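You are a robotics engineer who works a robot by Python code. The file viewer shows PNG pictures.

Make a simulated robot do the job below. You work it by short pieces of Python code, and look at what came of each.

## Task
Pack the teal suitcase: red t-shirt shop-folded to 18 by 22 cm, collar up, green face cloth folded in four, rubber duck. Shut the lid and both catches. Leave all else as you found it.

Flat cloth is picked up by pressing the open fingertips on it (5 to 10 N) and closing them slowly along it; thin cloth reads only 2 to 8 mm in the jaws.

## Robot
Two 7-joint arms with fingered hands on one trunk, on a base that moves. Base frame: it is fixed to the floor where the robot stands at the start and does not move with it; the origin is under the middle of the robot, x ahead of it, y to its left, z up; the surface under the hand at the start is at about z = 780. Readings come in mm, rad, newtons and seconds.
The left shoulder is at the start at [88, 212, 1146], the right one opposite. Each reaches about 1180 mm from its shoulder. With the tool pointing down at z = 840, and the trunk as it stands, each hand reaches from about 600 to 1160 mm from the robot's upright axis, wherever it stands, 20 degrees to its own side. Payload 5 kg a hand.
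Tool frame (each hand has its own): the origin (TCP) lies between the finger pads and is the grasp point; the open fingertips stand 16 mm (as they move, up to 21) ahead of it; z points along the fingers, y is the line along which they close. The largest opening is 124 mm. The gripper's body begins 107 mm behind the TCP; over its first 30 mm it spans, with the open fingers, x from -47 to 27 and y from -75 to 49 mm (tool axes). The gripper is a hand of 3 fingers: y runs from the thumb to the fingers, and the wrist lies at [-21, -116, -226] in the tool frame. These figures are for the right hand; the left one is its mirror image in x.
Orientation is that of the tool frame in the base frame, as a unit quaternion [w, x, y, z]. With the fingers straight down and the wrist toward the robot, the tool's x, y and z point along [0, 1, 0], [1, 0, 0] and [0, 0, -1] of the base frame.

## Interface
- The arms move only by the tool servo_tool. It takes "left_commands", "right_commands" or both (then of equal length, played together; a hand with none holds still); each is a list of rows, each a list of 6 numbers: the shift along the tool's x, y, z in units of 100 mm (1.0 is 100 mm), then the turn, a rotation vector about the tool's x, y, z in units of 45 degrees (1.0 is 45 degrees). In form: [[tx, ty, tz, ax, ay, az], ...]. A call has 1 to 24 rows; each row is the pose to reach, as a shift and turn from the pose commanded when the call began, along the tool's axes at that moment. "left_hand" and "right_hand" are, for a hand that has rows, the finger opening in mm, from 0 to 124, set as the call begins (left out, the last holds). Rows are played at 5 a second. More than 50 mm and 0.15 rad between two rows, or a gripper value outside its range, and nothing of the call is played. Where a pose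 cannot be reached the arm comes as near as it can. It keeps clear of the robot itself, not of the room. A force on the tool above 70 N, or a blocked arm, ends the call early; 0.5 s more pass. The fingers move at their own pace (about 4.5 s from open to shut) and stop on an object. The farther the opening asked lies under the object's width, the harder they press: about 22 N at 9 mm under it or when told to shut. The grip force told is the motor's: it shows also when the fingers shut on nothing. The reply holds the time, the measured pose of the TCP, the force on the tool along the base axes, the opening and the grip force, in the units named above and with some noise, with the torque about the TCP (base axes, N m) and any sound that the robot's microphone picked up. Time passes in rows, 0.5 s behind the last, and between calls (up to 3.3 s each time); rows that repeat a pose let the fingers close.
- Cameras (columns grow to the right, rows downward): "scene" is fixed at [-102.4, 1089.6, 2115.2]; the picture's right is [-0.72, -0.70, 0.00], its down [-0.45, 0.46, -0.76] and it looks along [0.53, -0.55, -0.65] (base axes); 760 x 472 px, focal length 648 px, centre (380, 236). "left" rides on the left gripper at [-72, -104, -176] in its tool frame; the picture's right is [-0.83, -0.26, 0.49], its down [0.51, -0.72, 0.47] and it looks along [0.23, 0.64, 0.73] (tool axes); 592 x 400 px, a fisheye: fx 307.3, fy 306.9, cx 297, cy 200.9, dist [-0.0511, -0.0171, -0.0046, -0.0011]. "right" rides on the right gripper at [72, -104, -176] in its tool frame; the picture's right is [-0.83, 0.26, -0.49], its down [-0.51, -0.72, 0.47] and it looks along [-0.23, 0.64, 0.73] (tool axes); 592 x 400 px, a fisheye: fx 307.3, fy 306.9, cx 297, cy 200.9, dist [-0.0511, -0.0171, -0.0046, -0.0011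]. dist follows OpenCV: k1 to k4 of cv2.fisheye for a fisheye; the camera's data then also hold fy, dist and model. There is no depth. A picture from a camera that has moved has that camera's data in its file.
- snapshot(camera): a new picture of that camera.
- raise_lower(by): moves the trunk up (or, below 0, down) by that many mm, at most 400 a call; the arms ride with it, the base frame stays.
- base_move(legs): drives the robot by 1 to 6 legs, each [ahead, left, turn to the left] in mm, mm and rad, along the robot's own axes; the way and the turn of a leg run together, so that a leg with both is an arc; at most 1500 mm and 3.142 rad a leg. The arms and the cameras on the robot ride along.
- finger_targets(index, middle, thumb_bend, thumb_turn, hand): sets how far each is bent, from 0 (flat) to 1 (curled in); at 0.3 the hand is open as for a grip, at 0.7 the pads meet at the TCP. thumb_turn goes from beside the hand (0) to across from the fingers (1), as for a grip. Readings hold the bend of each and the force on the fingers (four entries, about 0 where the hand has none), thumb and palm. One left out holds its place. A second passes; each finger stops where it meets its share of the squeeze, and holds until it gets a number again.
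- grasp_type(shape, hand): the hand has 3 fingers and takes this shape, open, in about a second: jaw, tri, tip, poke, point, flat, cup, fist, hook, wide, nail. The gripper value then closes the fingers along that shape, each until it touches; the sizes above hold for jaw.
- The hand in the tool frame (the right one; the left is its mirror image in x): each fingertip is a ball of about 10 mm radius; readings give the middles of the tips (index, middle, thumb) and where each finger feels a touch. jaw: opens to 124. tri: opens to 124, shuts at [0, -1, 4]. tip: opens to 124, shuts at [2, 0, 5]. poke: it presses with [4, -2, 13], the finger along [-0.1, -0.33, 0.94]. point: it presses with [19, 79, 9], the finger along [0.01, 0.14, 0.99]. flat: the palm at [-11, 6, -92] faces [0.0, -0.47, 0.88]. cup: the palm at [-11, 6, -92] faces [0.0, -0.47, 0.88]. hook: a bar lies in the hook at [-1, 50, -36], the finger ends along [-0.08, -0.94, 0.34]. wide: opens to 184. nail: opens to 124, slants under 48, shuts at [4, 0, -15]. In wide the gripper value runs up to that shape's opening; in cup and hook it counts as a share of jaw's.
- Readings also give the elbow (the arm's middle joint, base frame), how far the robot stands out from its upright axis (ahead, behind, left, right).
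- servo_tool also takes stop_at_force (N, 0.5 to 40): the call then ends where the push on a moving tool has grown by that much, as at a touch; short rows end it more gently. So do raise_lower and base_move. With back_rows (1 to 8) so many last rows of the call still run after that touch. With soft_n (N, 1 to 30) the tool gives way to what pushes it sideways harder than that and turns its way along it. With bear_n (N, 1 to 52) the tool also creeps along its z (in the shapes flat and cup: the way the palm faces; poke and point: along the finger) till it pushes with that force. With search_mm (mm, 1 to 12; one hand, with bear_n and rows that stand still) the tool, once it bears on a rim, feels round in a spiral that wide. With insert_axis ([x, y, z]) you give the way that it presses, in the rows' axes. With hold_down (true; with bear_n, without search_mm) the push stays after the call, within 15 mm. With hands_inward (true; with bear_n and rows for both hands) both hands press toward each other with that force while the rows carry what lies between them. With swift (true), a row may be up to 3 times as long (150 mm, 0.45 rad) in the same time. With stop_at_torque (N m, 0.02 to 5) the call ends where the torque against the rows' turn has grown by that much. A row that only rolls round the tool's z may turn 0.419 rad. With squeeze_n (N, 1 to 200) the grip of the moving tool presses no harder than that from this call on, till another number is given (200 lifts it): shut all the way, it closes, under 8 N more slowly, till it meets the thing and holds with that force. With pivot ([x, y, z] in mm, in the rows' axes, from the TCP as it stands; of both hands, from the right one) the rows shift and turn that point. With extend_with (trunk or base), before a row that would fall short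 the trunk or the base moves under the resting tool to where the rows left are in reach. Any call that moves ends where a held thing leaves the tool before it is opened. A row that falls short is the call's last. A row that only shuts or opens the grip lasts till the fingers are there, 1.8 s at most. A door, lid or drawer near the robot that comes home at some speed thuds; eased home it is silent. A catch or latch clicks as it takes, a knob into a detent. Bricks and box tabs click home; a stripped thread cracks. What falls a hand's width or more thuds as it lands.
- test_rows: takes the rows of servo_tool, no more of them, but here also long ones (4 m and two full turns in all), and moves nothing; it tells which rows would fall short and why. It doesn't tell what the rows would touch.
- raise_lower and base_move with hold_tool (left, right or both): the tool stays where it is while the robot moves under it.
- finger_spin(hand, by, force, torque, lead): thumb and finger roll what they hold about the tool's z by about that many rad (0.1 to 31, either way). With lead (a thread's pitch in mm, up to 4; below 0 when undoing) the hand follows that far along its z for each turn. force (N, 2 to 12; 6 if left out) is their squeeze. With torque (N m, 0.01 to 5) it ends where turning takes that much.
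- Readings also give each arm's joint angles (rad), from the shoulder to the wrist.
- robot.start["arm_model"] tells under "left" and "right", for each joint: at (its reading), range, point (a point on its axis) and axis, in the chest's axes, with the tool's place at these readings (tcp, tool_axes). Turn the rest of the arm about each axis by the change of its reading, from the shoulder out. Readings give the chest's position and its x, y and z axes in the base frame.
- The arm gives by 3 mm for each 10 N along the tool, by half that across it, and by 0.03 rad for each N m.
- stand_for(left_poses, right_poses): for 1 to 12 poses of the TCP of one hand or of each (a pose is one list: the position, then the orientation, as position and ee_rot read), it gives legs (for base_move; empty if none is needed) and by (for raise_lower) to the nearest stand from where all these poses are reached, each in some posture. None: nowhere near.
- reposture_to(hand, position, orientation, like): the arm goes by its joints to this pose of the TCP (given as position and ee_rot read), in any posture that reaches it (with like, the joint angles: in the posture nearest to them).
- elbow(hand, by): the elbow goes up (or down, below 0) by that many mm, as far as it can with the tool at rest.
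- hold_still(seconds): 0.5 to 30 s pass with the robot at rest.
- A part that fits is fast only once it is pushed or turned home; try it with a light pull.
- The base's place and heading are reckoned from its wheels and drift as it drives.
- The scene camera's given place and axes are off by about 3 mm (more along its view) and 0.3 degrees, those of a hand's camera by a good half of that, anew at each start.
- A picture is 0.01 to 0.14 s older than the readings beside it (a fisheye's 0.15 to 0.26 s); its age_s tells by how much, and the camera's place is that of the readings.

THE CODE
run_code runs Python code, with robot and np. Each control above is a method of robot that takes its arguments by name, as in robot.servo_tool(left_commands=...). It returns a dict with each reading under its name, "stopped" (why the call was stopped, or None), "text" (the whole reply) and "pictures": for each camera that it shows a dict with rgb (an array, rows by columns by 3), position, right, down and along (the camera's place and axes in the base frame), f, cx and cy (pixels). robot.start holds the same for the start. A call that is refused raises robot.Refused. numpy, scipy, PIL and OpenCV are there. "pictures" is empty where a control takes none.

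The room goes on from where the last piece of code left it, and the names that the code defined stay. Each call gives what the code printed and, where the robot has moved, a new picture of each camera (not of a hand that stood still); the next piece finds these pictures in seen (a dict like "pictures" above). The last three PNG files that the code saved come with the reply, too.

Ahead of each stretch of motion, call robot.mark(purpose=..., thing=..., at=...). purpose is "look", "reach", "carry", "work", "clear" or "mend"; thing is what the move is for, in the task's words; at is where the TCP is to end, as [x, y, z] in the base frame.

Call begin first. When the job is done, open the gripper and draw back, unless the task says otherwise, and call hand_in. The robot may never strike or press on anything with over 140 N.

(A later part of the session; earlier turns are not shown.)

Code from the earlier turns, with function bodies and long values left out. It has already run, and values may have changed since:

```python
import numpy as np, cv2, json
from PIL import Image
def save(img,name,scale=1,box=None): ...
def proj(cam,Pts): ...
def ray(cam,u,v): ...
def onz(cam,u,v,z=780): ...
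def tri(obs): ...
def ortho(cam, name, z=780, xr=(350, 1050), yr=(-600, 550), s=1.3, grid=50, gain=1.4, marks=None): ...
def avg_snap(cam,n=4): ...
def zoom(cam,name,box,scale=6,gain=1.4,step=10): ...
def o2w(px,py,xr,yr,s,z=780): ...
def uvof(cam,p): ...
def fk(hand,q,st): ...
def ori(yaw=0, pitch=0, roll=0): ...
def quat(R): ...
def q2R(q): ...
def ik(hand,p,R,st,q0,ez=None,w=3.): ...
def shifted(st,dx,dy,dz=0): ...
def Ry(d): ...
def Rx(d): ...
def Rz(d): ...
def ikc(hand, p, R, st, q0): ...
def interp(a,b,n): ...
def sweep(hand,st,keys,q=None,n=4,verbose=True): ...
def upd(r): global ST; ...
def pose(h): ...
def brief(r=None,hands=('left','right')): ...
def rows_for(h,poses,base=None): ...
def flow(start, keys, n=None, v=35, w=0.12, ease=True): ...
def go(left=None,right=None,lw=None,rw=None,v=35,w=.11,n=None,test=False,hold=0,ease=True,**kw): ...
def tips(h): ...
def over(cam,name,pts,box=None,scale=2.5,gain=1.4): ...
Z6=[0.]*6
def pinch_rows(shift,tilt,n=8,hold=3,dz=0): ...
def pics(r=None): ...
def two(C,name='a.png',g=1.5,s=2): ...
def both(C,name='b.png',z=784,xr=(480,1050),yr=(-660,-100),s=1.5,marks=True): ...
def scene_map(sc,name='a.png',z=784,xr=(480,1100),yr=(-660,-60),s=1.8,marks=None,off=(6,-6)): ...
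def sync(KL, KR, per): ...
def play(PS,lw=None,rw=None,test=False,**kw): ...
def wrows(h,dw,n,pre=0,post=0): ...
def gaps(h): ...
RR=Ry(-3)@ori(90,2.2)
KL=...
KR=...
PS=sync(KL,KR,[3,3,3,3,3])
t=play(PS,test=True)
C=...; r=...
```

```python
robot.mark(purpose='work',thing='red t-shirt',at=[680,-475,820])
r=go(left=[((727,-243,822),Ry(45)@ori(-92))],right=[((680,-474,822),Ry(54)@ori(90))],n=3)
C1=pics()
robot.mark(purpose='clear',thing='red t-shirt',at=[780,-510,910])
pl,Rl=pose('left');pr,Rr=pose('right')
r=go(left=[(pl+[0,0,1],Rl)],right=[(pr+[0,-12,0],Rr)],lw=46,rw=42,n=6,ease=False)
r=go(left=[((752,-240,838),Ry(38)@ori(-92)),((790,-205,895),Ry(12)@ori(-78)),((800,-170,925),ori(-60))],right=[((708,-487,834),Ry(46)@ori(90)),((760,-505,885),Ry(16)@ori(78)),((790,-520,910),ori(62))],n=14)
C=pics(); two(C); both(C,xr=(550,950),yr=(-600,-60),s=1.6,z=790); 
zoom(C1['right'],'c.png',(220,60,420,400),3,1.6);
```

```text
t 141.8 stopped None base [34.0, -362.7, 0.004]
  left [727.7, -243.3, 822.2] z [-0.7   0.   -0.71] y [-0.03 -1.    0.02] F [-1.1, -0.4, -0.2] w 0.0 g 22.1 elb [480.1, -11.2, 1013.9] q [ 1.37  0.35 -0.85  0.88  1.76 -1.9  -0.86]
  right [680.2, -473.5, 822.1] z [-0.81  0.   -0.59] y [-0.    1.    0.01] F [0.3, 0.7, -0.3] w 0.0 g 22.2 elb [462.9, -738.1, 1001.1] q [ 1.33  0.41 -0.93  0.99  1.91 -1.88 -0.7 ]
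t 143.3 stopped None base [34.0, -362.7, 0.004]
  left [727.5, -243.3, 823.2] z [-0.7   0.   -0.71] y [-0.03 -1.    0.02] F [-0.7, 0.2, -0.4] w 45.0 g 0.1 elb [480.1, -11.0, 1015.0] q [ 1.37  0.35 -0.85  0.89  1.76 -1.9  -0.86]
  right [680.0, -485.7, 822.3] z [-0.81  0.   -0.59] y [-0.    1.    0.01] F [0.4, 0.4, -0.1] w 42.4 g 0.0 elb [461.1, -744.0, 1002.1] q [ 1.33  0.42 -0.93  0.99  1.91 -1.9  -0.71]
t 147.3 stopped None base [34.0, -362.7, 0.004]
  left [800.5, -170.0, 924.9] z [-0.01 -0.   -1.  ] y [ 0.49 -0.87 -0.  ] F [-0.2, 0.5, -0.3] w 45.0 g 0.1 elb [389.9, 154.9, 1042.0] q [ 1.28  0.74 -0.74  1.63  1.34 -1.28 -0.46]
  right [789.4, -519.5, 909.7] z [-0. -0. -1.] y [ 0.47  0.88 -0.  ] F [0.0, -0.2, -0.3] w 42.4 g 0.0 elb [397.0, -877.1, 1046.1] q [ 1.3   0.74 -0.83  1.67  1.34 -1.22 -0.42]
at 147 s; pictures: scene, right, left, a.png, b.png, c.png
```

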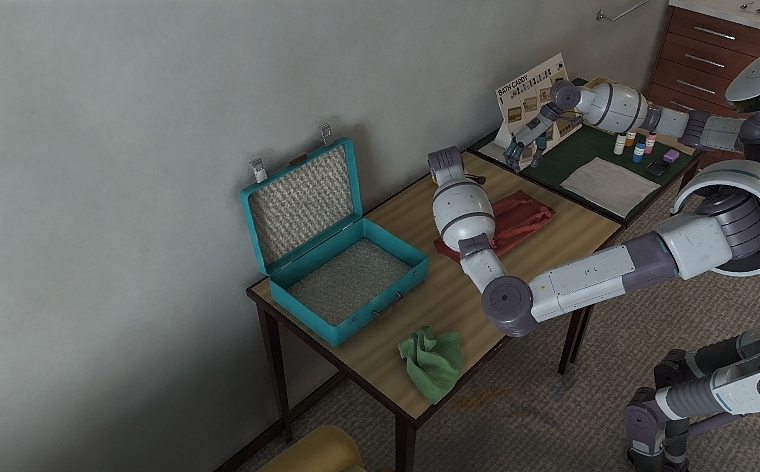

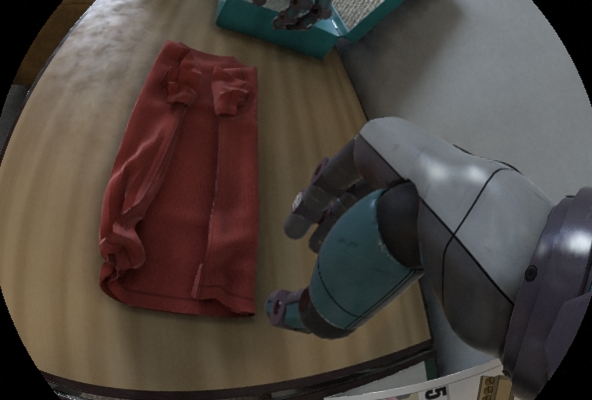

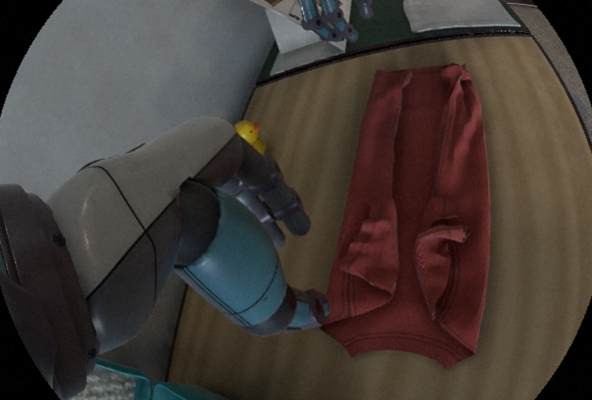

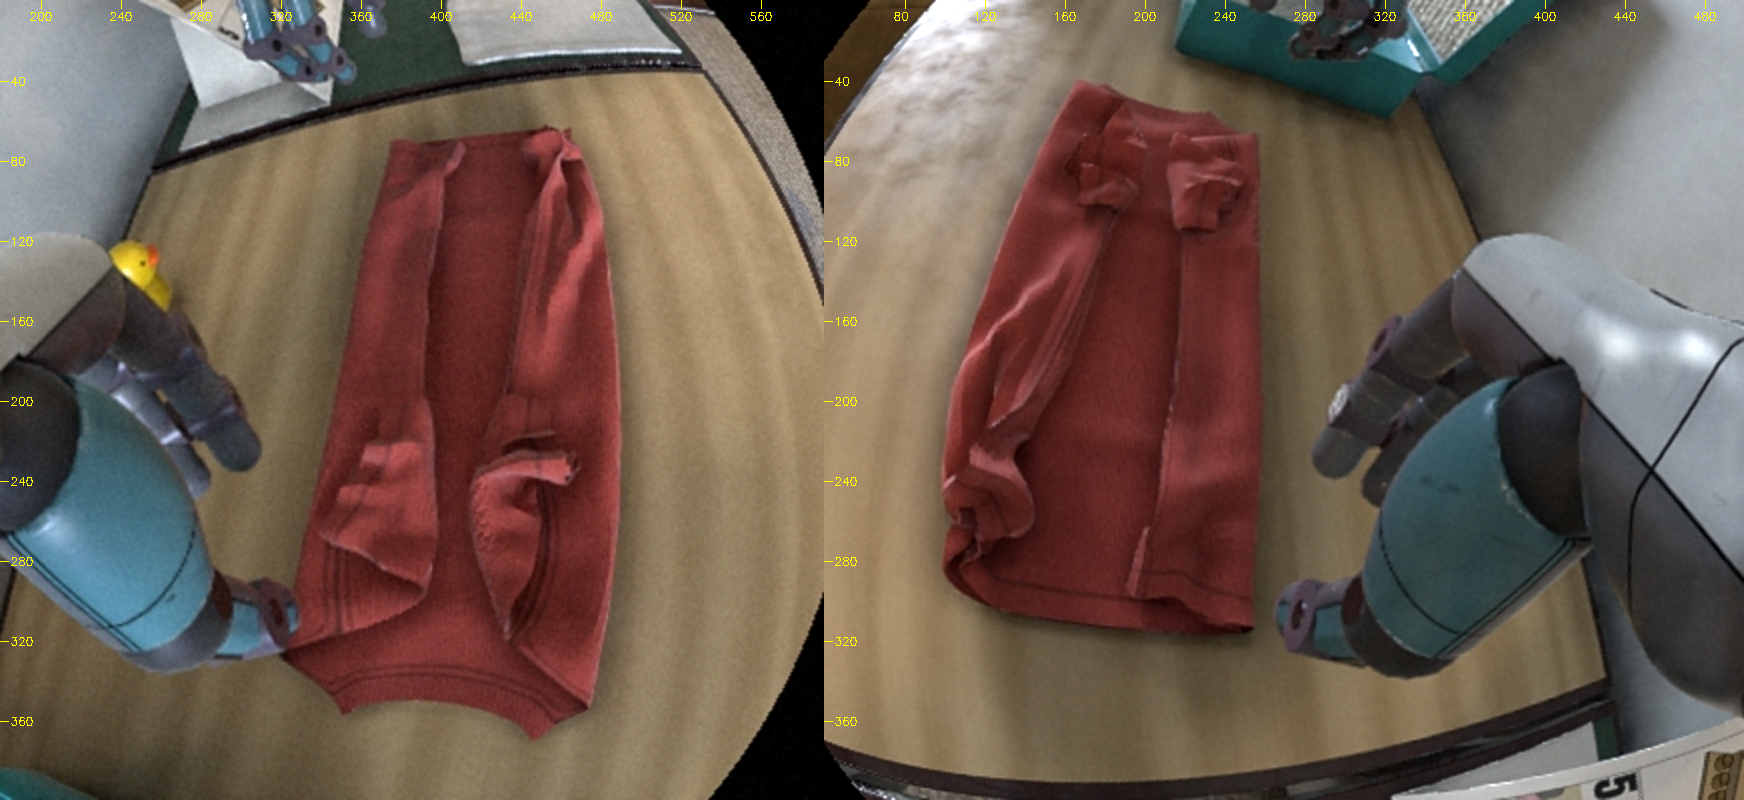

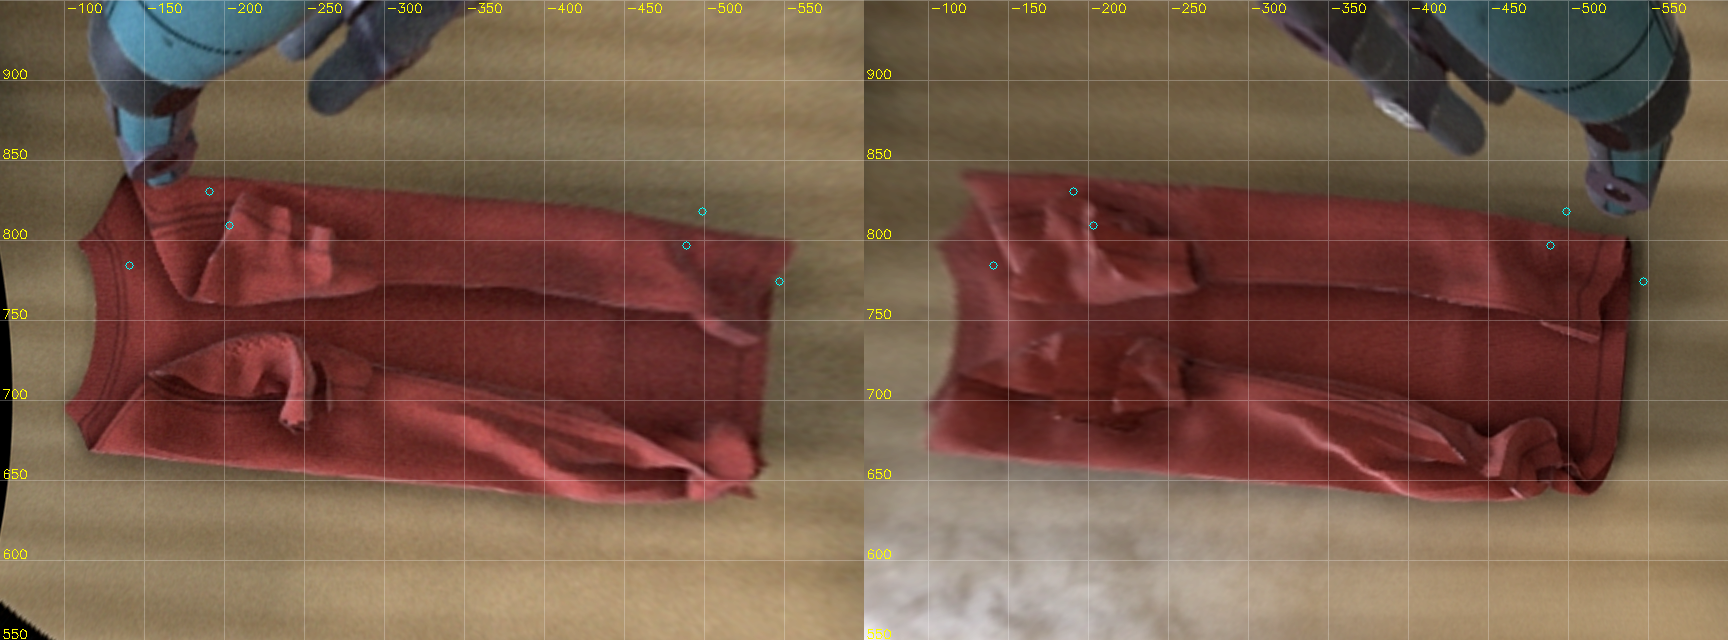

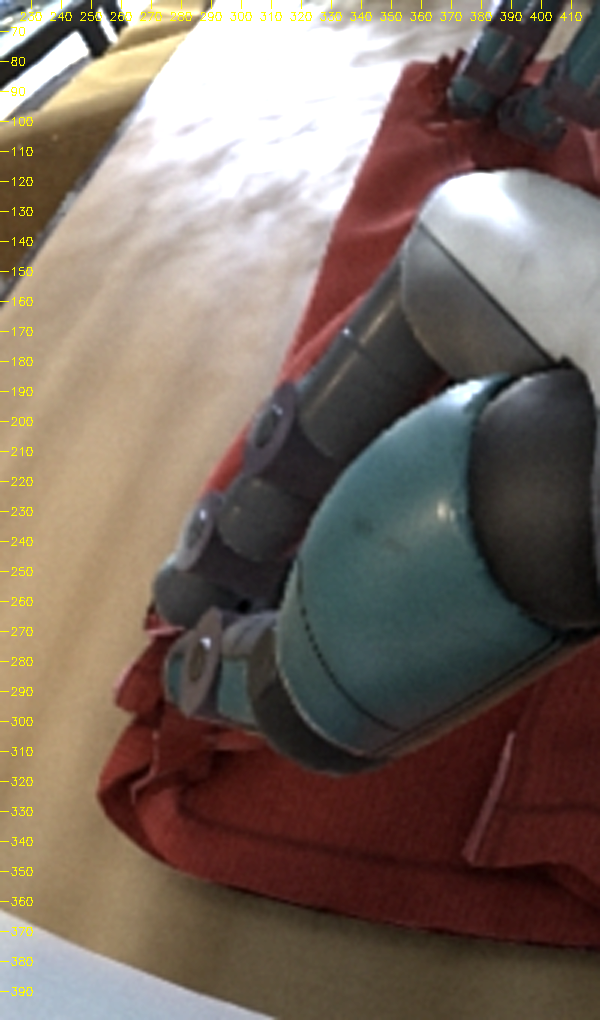

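```python
L6=avg_snap('left',4);R6=avg_snap('right',4);sc6=avg_snap('scene',4)
a=zoom(L6,None,(420,50,500,190),7,2.0); b=zoom(R6,None,(85,180,185,320),7,1.9); c=zoom(sc6,None,(510,185,570,245),12,2.0); c=np.vstack([c,np.zeros((980-720,720,3),np.uint8)])
Image.fromarray(np.hstack([a,b,c])).save('a.png')
for n,a,b in [('hemF',(375.5,70),(254,315)),('flapF',(410,71),(192,297)),('colN',(446,368),(180,41)),('colF',(351,356),(234,57)),('shN',(475,353),(166,41)),('shF',(321,327),(256,67))]:
    print(n,tri([(L6,*a),(R6,*b)]))
```

```text
hemF (array([ 795.7, -540. ,  801. ]), array([0.6, 0.6]))
flapF (array([ 735.3, -520.7,  798.8]), array([0.3, 0.3]))
colN (array([ 694.9, -102.1,  793.3]), array([0.8, 0.8]))
colF (array([ 799. , -109.7,  790. ]), array([0.5, 0.5]))
shN (array([ 668.3, -116.4,  796.9]), array([0.7, 0.7]))
shF (array([ 836. , -138. ,  799.4]), array([1.1, 1.1]))
at 147 s; pictures: a.png
```

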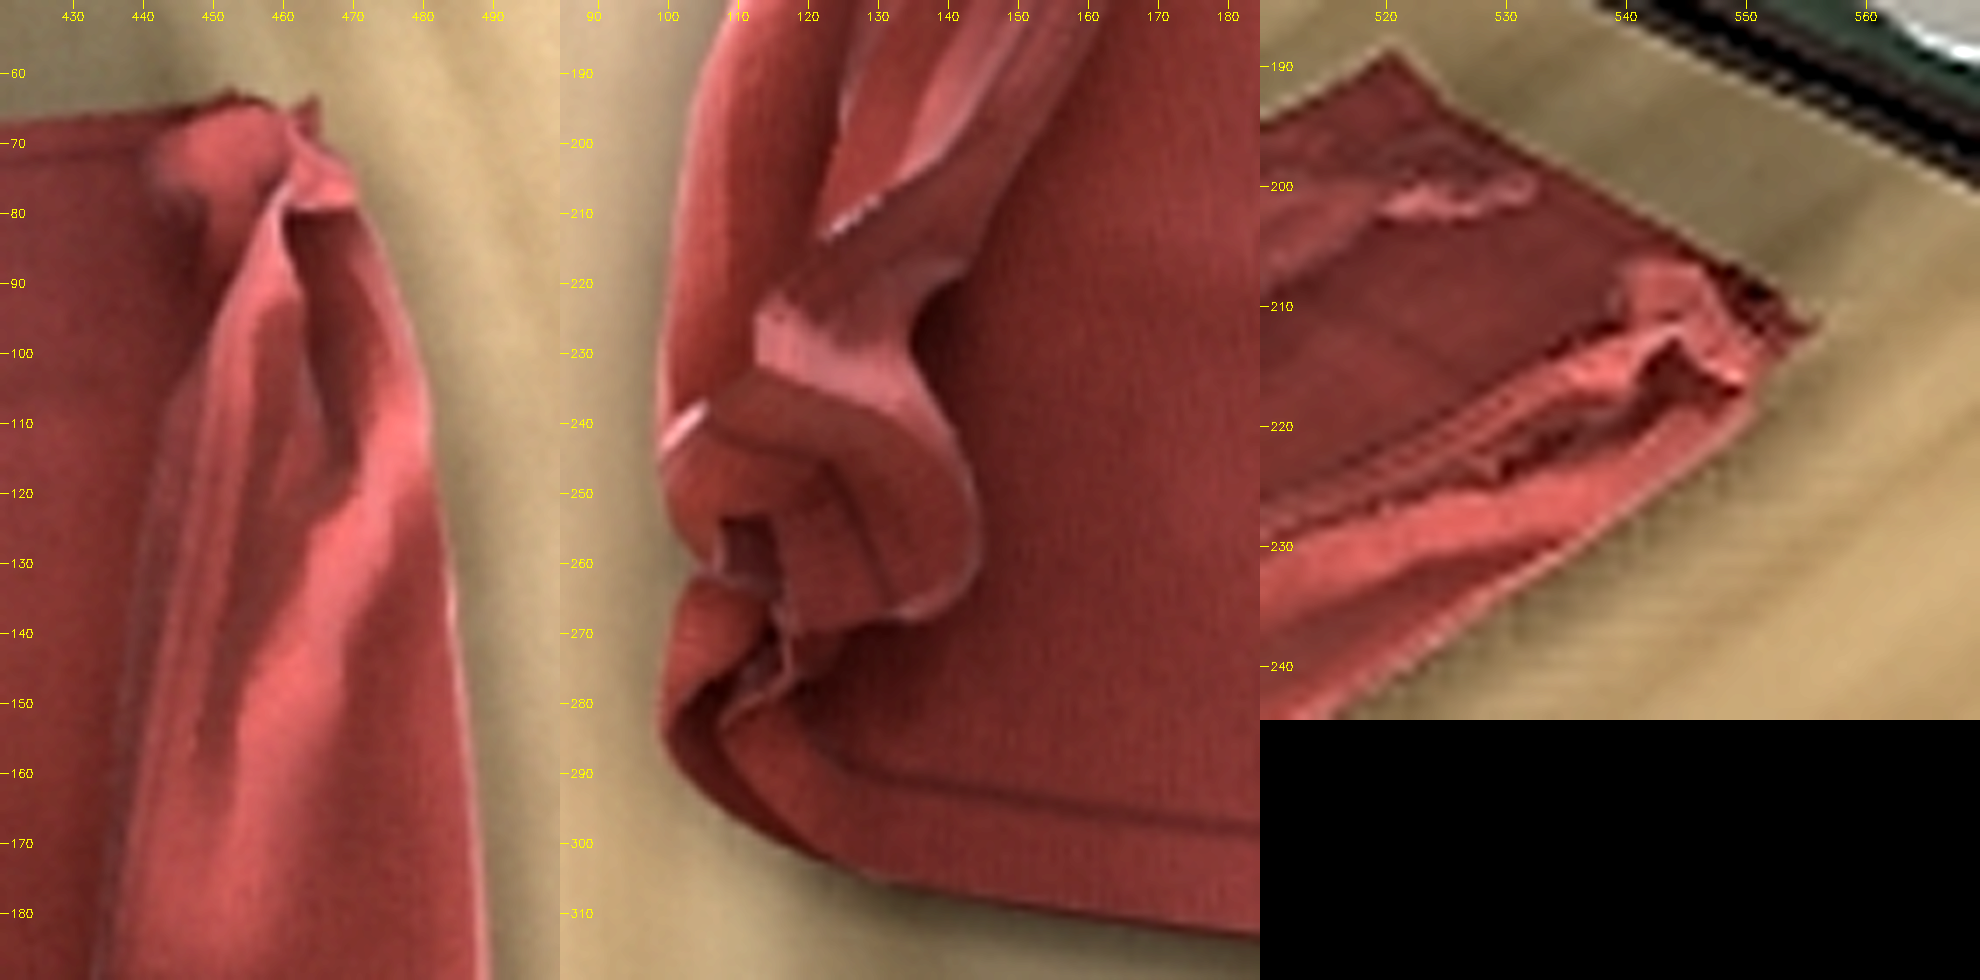

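```python
robot.mark(purpose='reach',thing='red t-shirt',at=[778,-494,803])
RL=ori(-93,1.5); RR=ori(88,2)
KL=[((795,-330,905),ori(-78)),((780,-488,850),RL),((778,-495,812),RL)]
KR=[((680,-495,890),ori(78)),((620,-470,850),RR),((614,-466,816),RR)]
PS=sync(KL,KR,[5,5,3]); t=play(PS,test=True)
if t.startswith('every row'):
    r=play(PS,lw=48,rw=44)
    r=upd(robot.servo_tool(left_commands=[Z6]*7,bear_n=7)); brief(r,['left'])
    C=pics(); two(C); both(C,xr=(560,880),yr=(-600,-300),s=2.5,z=790)
```

```text
13 every row is in reach
left fingertips at the last pose, as now bent (base frame): [[770.0, -528.0, 807.0], [795.0, -529.0, 807.0], [782.0, -461.0, 806.0]]
right fingertips at the last pose, as now bent (base frame): [[607.0, -434.0, 812.0], [631.0, -435.0, 813.0], [613.0, -498.0, 812.0]]
t 150.4 stopped None base [34.0, -362.7, 0.004]
  left [779.8, -495.0, 811.3] z [ 0.   -0.03 -1.  ] y [-0.05 -1.    0.03] F [-0.4, 0.4, -0.6] w 47.3 g 0.1 elb [480.8, -76.0, 988.9] q [ 1.34  0.22 -0.96  1.29  1.31 -1.26 -0.86]
  right [614.8, -465.3, 817.0] z [ 0.    0.04 -1.  ] y [0.03 1.   0.04] F [0.1, 0.0, -0.1] w 43.9 g 0.1 elb [322.8, -907.1, 1002.9] q [ 1.08  0.83 -0.89  1.94  1.44 -1.16 -0.74]
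t 152.0 stopped None base [34.0, -362.6, 0.004]
  left [779.9, -495.4, 798.4] z [ 0.   -0.03 -1.  ] y [-0.04 -1.    0.03] F [-1.1, 1.0, 7.3] w 47.9 g 0.0 elb [478.0, -78.9, 984.9] q [ 1.33  0.21 -0.97  1.27  1.31 -1.25 -0.87]
at 152 s; pictures: scene, right, left, a.png, b.png
```

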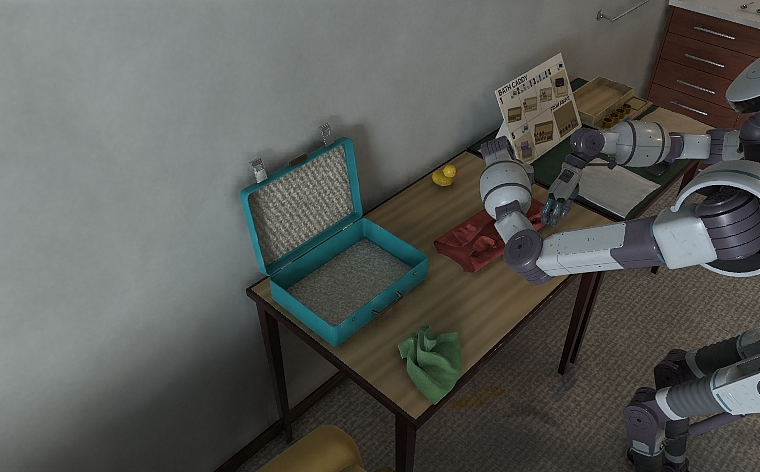

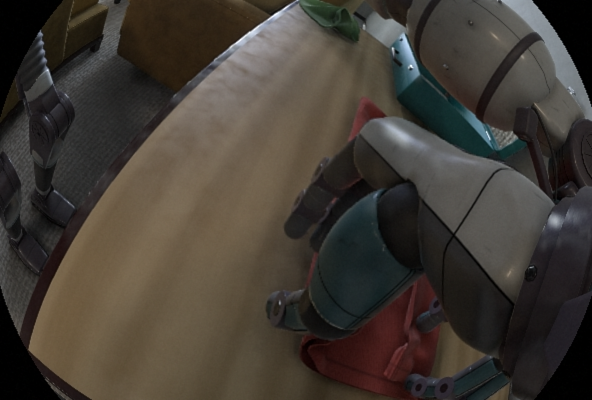

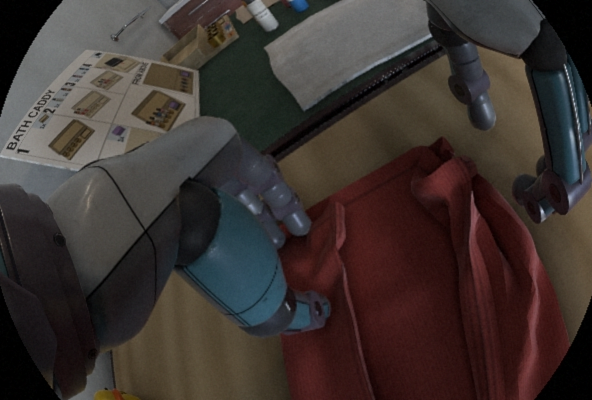

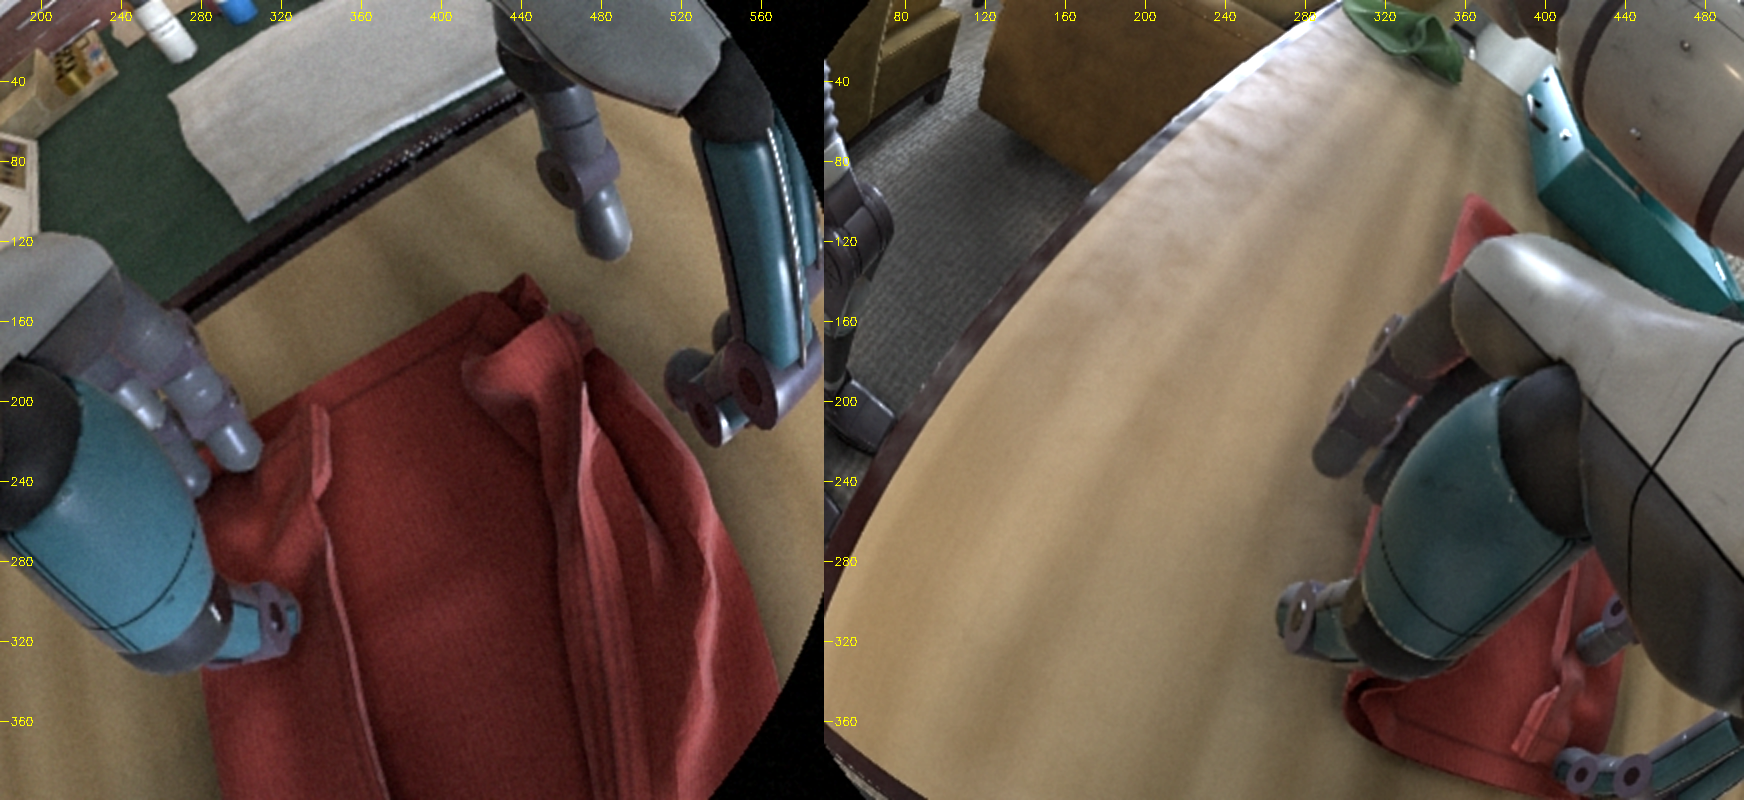

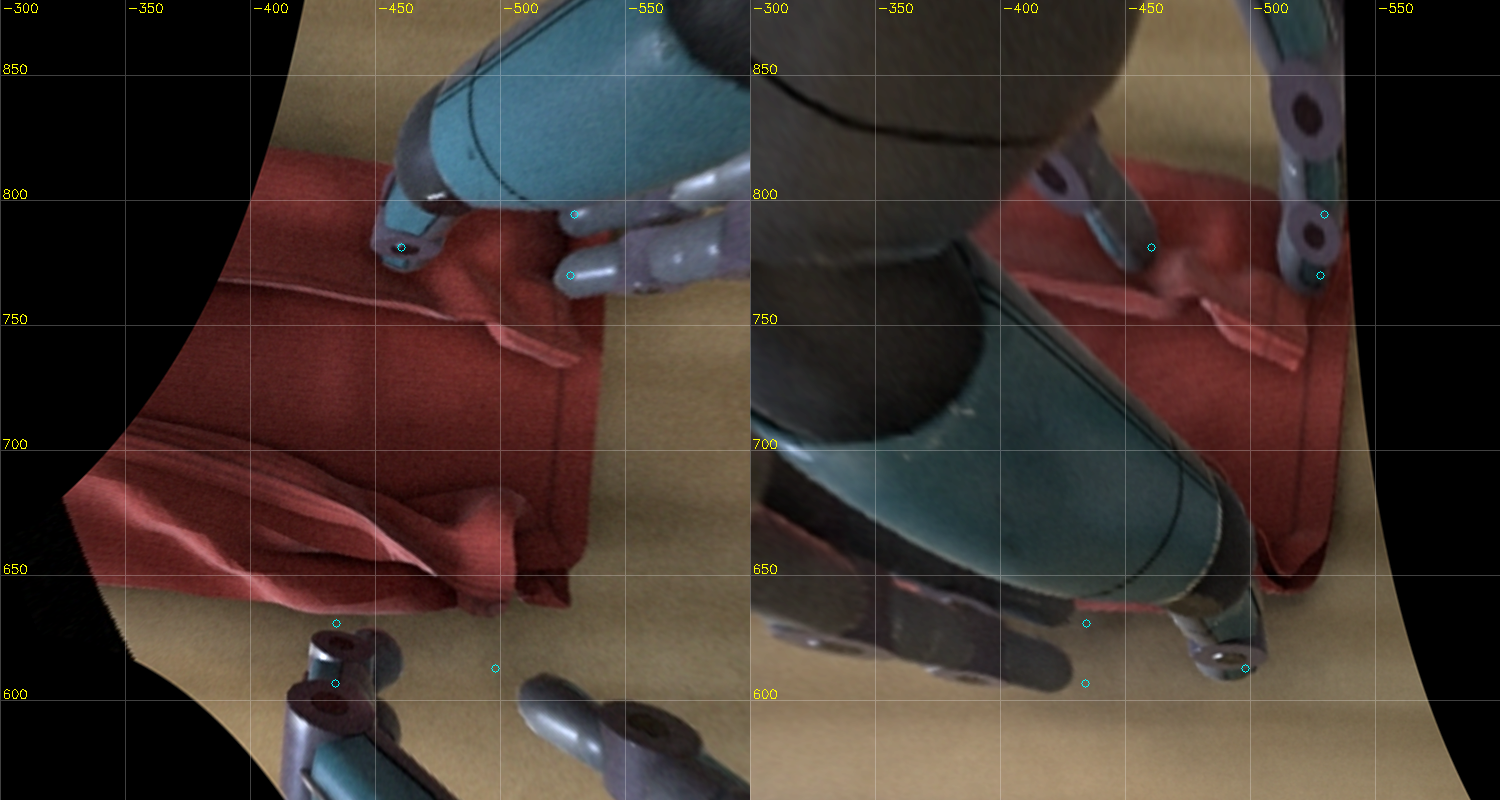

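```python
robot.mark(purpose='work',thing='red t-shirt',at=[688,-508,816])
r=go(right=[((622,-496,818),RR),((655,-503,817),RR),((688,-508,816),RR)],n=8,stop_at_force=6)
C=pics(); two(C); both(C,xr=(560,880),yr=(-600,-300),s=2.5,z=790)
```

```text
t 157.0 stopped None base [34.0, -362.7, 0.004]
  right [688.7, -508.2, 816.2] z [-0.    0.03 -1.  ] y [0.03 1.   0.03] F [0.0, -0.1, 0.1] w 43.9 g 0.1 elb [351.1, -895.1, 1012.7] q [ 1.16  0.79 -0.87  1.73  1.54 -1.22 -0.9 ]
at 157 s; pictures: scene, right, a.png, b.png
```

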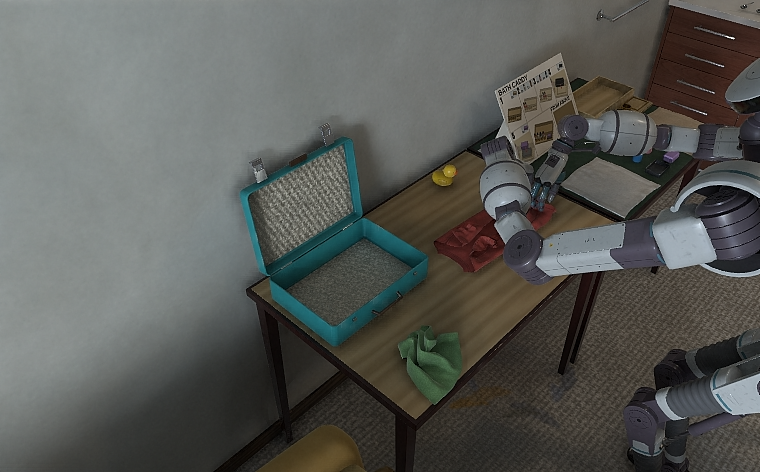

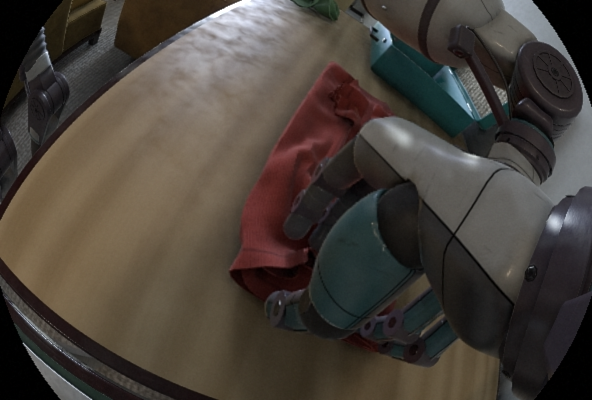

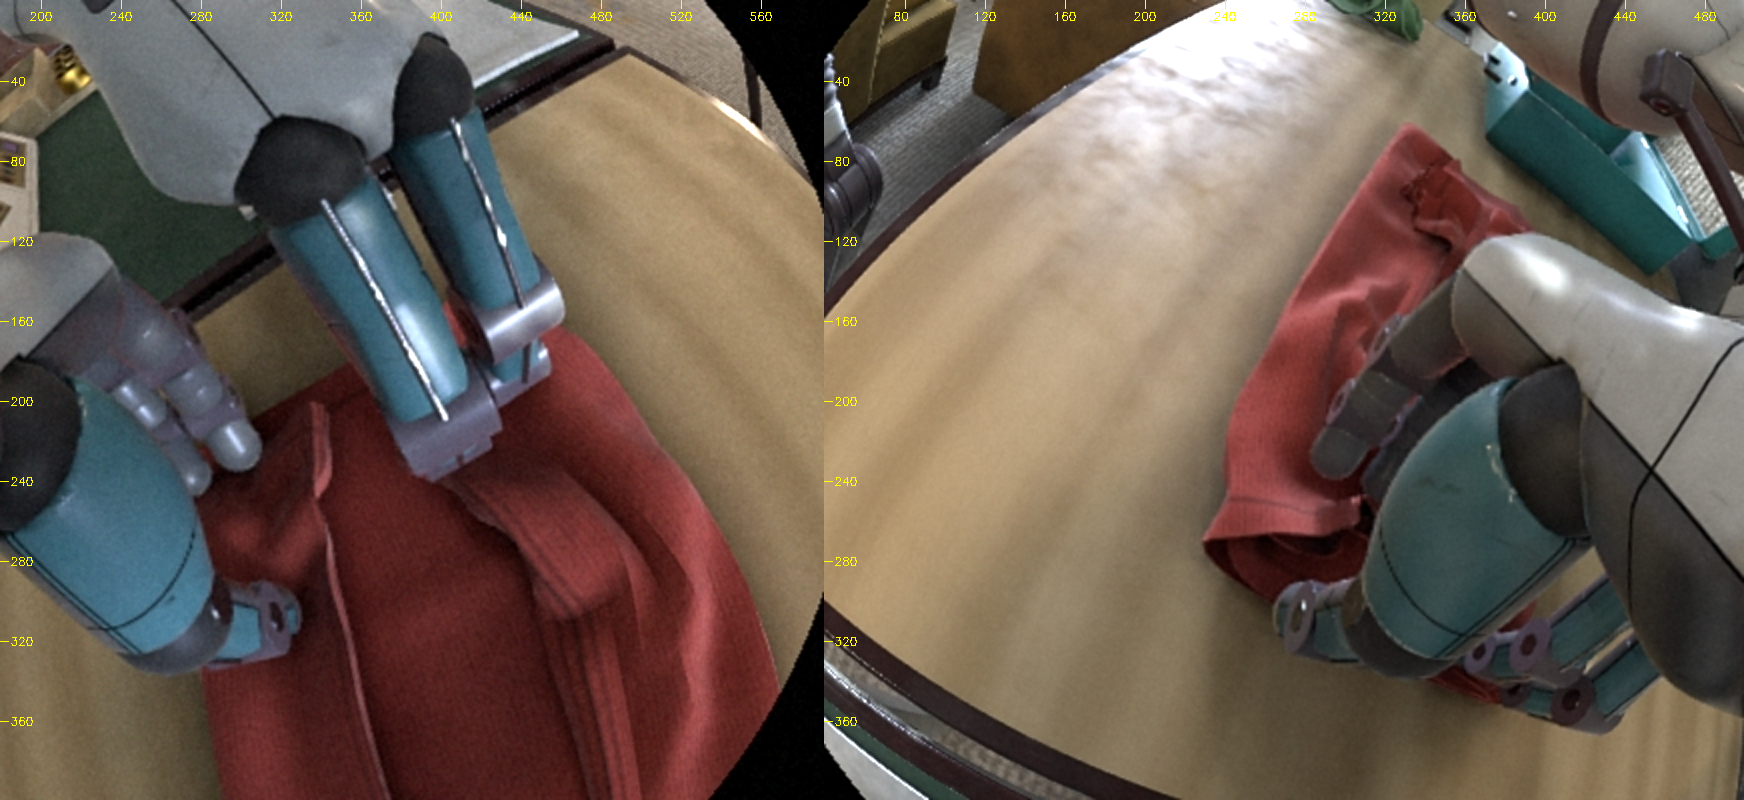

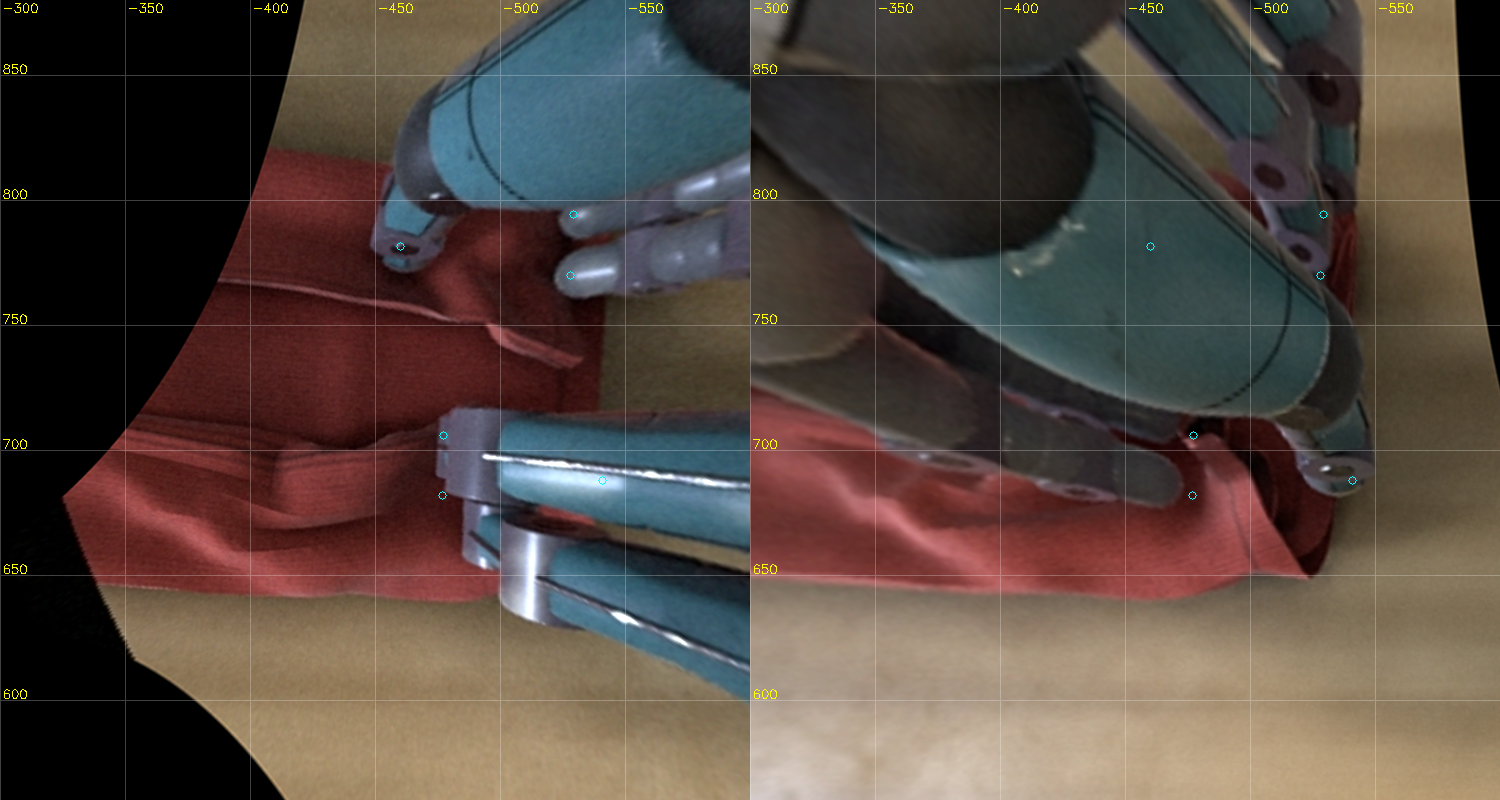

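```python
robot.mark(purpose='work',thing='red t-shirt',at=[667,-464,799])
r=go(right=[((686,-503,830),RR),((668,-485,829),RR),((667,-484,808),RR)],rw=48,n=6)
r=upd(robot.servo_tool(right_commands=[Z6]*6,bear_n=8)); brief(r,['right'])
r=upd(robot.servo_tool(left_commands=pinch_rows(-20,0,8,4),right_commands=pinch_rows(20,0,8,4),left_hand=0,right_hand=0,bear_n=8)); brief(r); print(gaps('left'),gaps('right'))
C=pics(); two(C); both(C,xr=(560,880),yr=(-600,-300),s=2.5,z=790)
```

```text
t 158.6 stopped None base [34.0, -362.7, 0.004]
  right [666.8, -484.2, 807.9] z [-0.    0.03 -1.  ] y [0.03 1.   0.03] F [0.2, 0.0, 0.2] w 47.1 g 0.0 elb [346.0, -892.1, 1004.1] q [ 1.13  0.78 -0.89  1.78  1.5  -1.2  -0.84]
t 160.4 stopped None base [34.0, -362.7, 0.004]
  right [667.4, -484.0, 800.3] z [ 0.    0.03 -1.  ] y [0.04 1.   0.03] F [-0.6, -0.2, 8.7] w 48.6 g 0.1 elb [343.9, -890.0, 1001.1] q [ 1.12  0.78 -0.89  1.78  1.48 -1.19 -0.85]
t 163.3 stopped None base [34.0, -362.7, 0.004]
  left [780.3, -476.9, 796.9] z [ 0.   -0.04 -1.  ] y [-0.05 -1.    0.04] F [0.8, -1.6, 8.3] w 11.2 g 22.0 elb [474.2, -65.0, 980.9] q [ 1.32  0.24 -0.95  1.29  1.32 -1.25 -0.89]
  right [668.0, -463.9, 801.1] z [ 0.01  0.03 -1.  ] y [0.04 1.   0.03] F [-0.9, -0.2, 7.0] w 0.0 g 22.0 elb [352.1, -879.0, 995.0] q [ 1.13  0.75 -0.9   1.78  1.46 -1.18 -0.82]
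[4.2 8.4] [5.2 8.1]
at 164 s; pictures: scene, right, left, a.png, b.png
```

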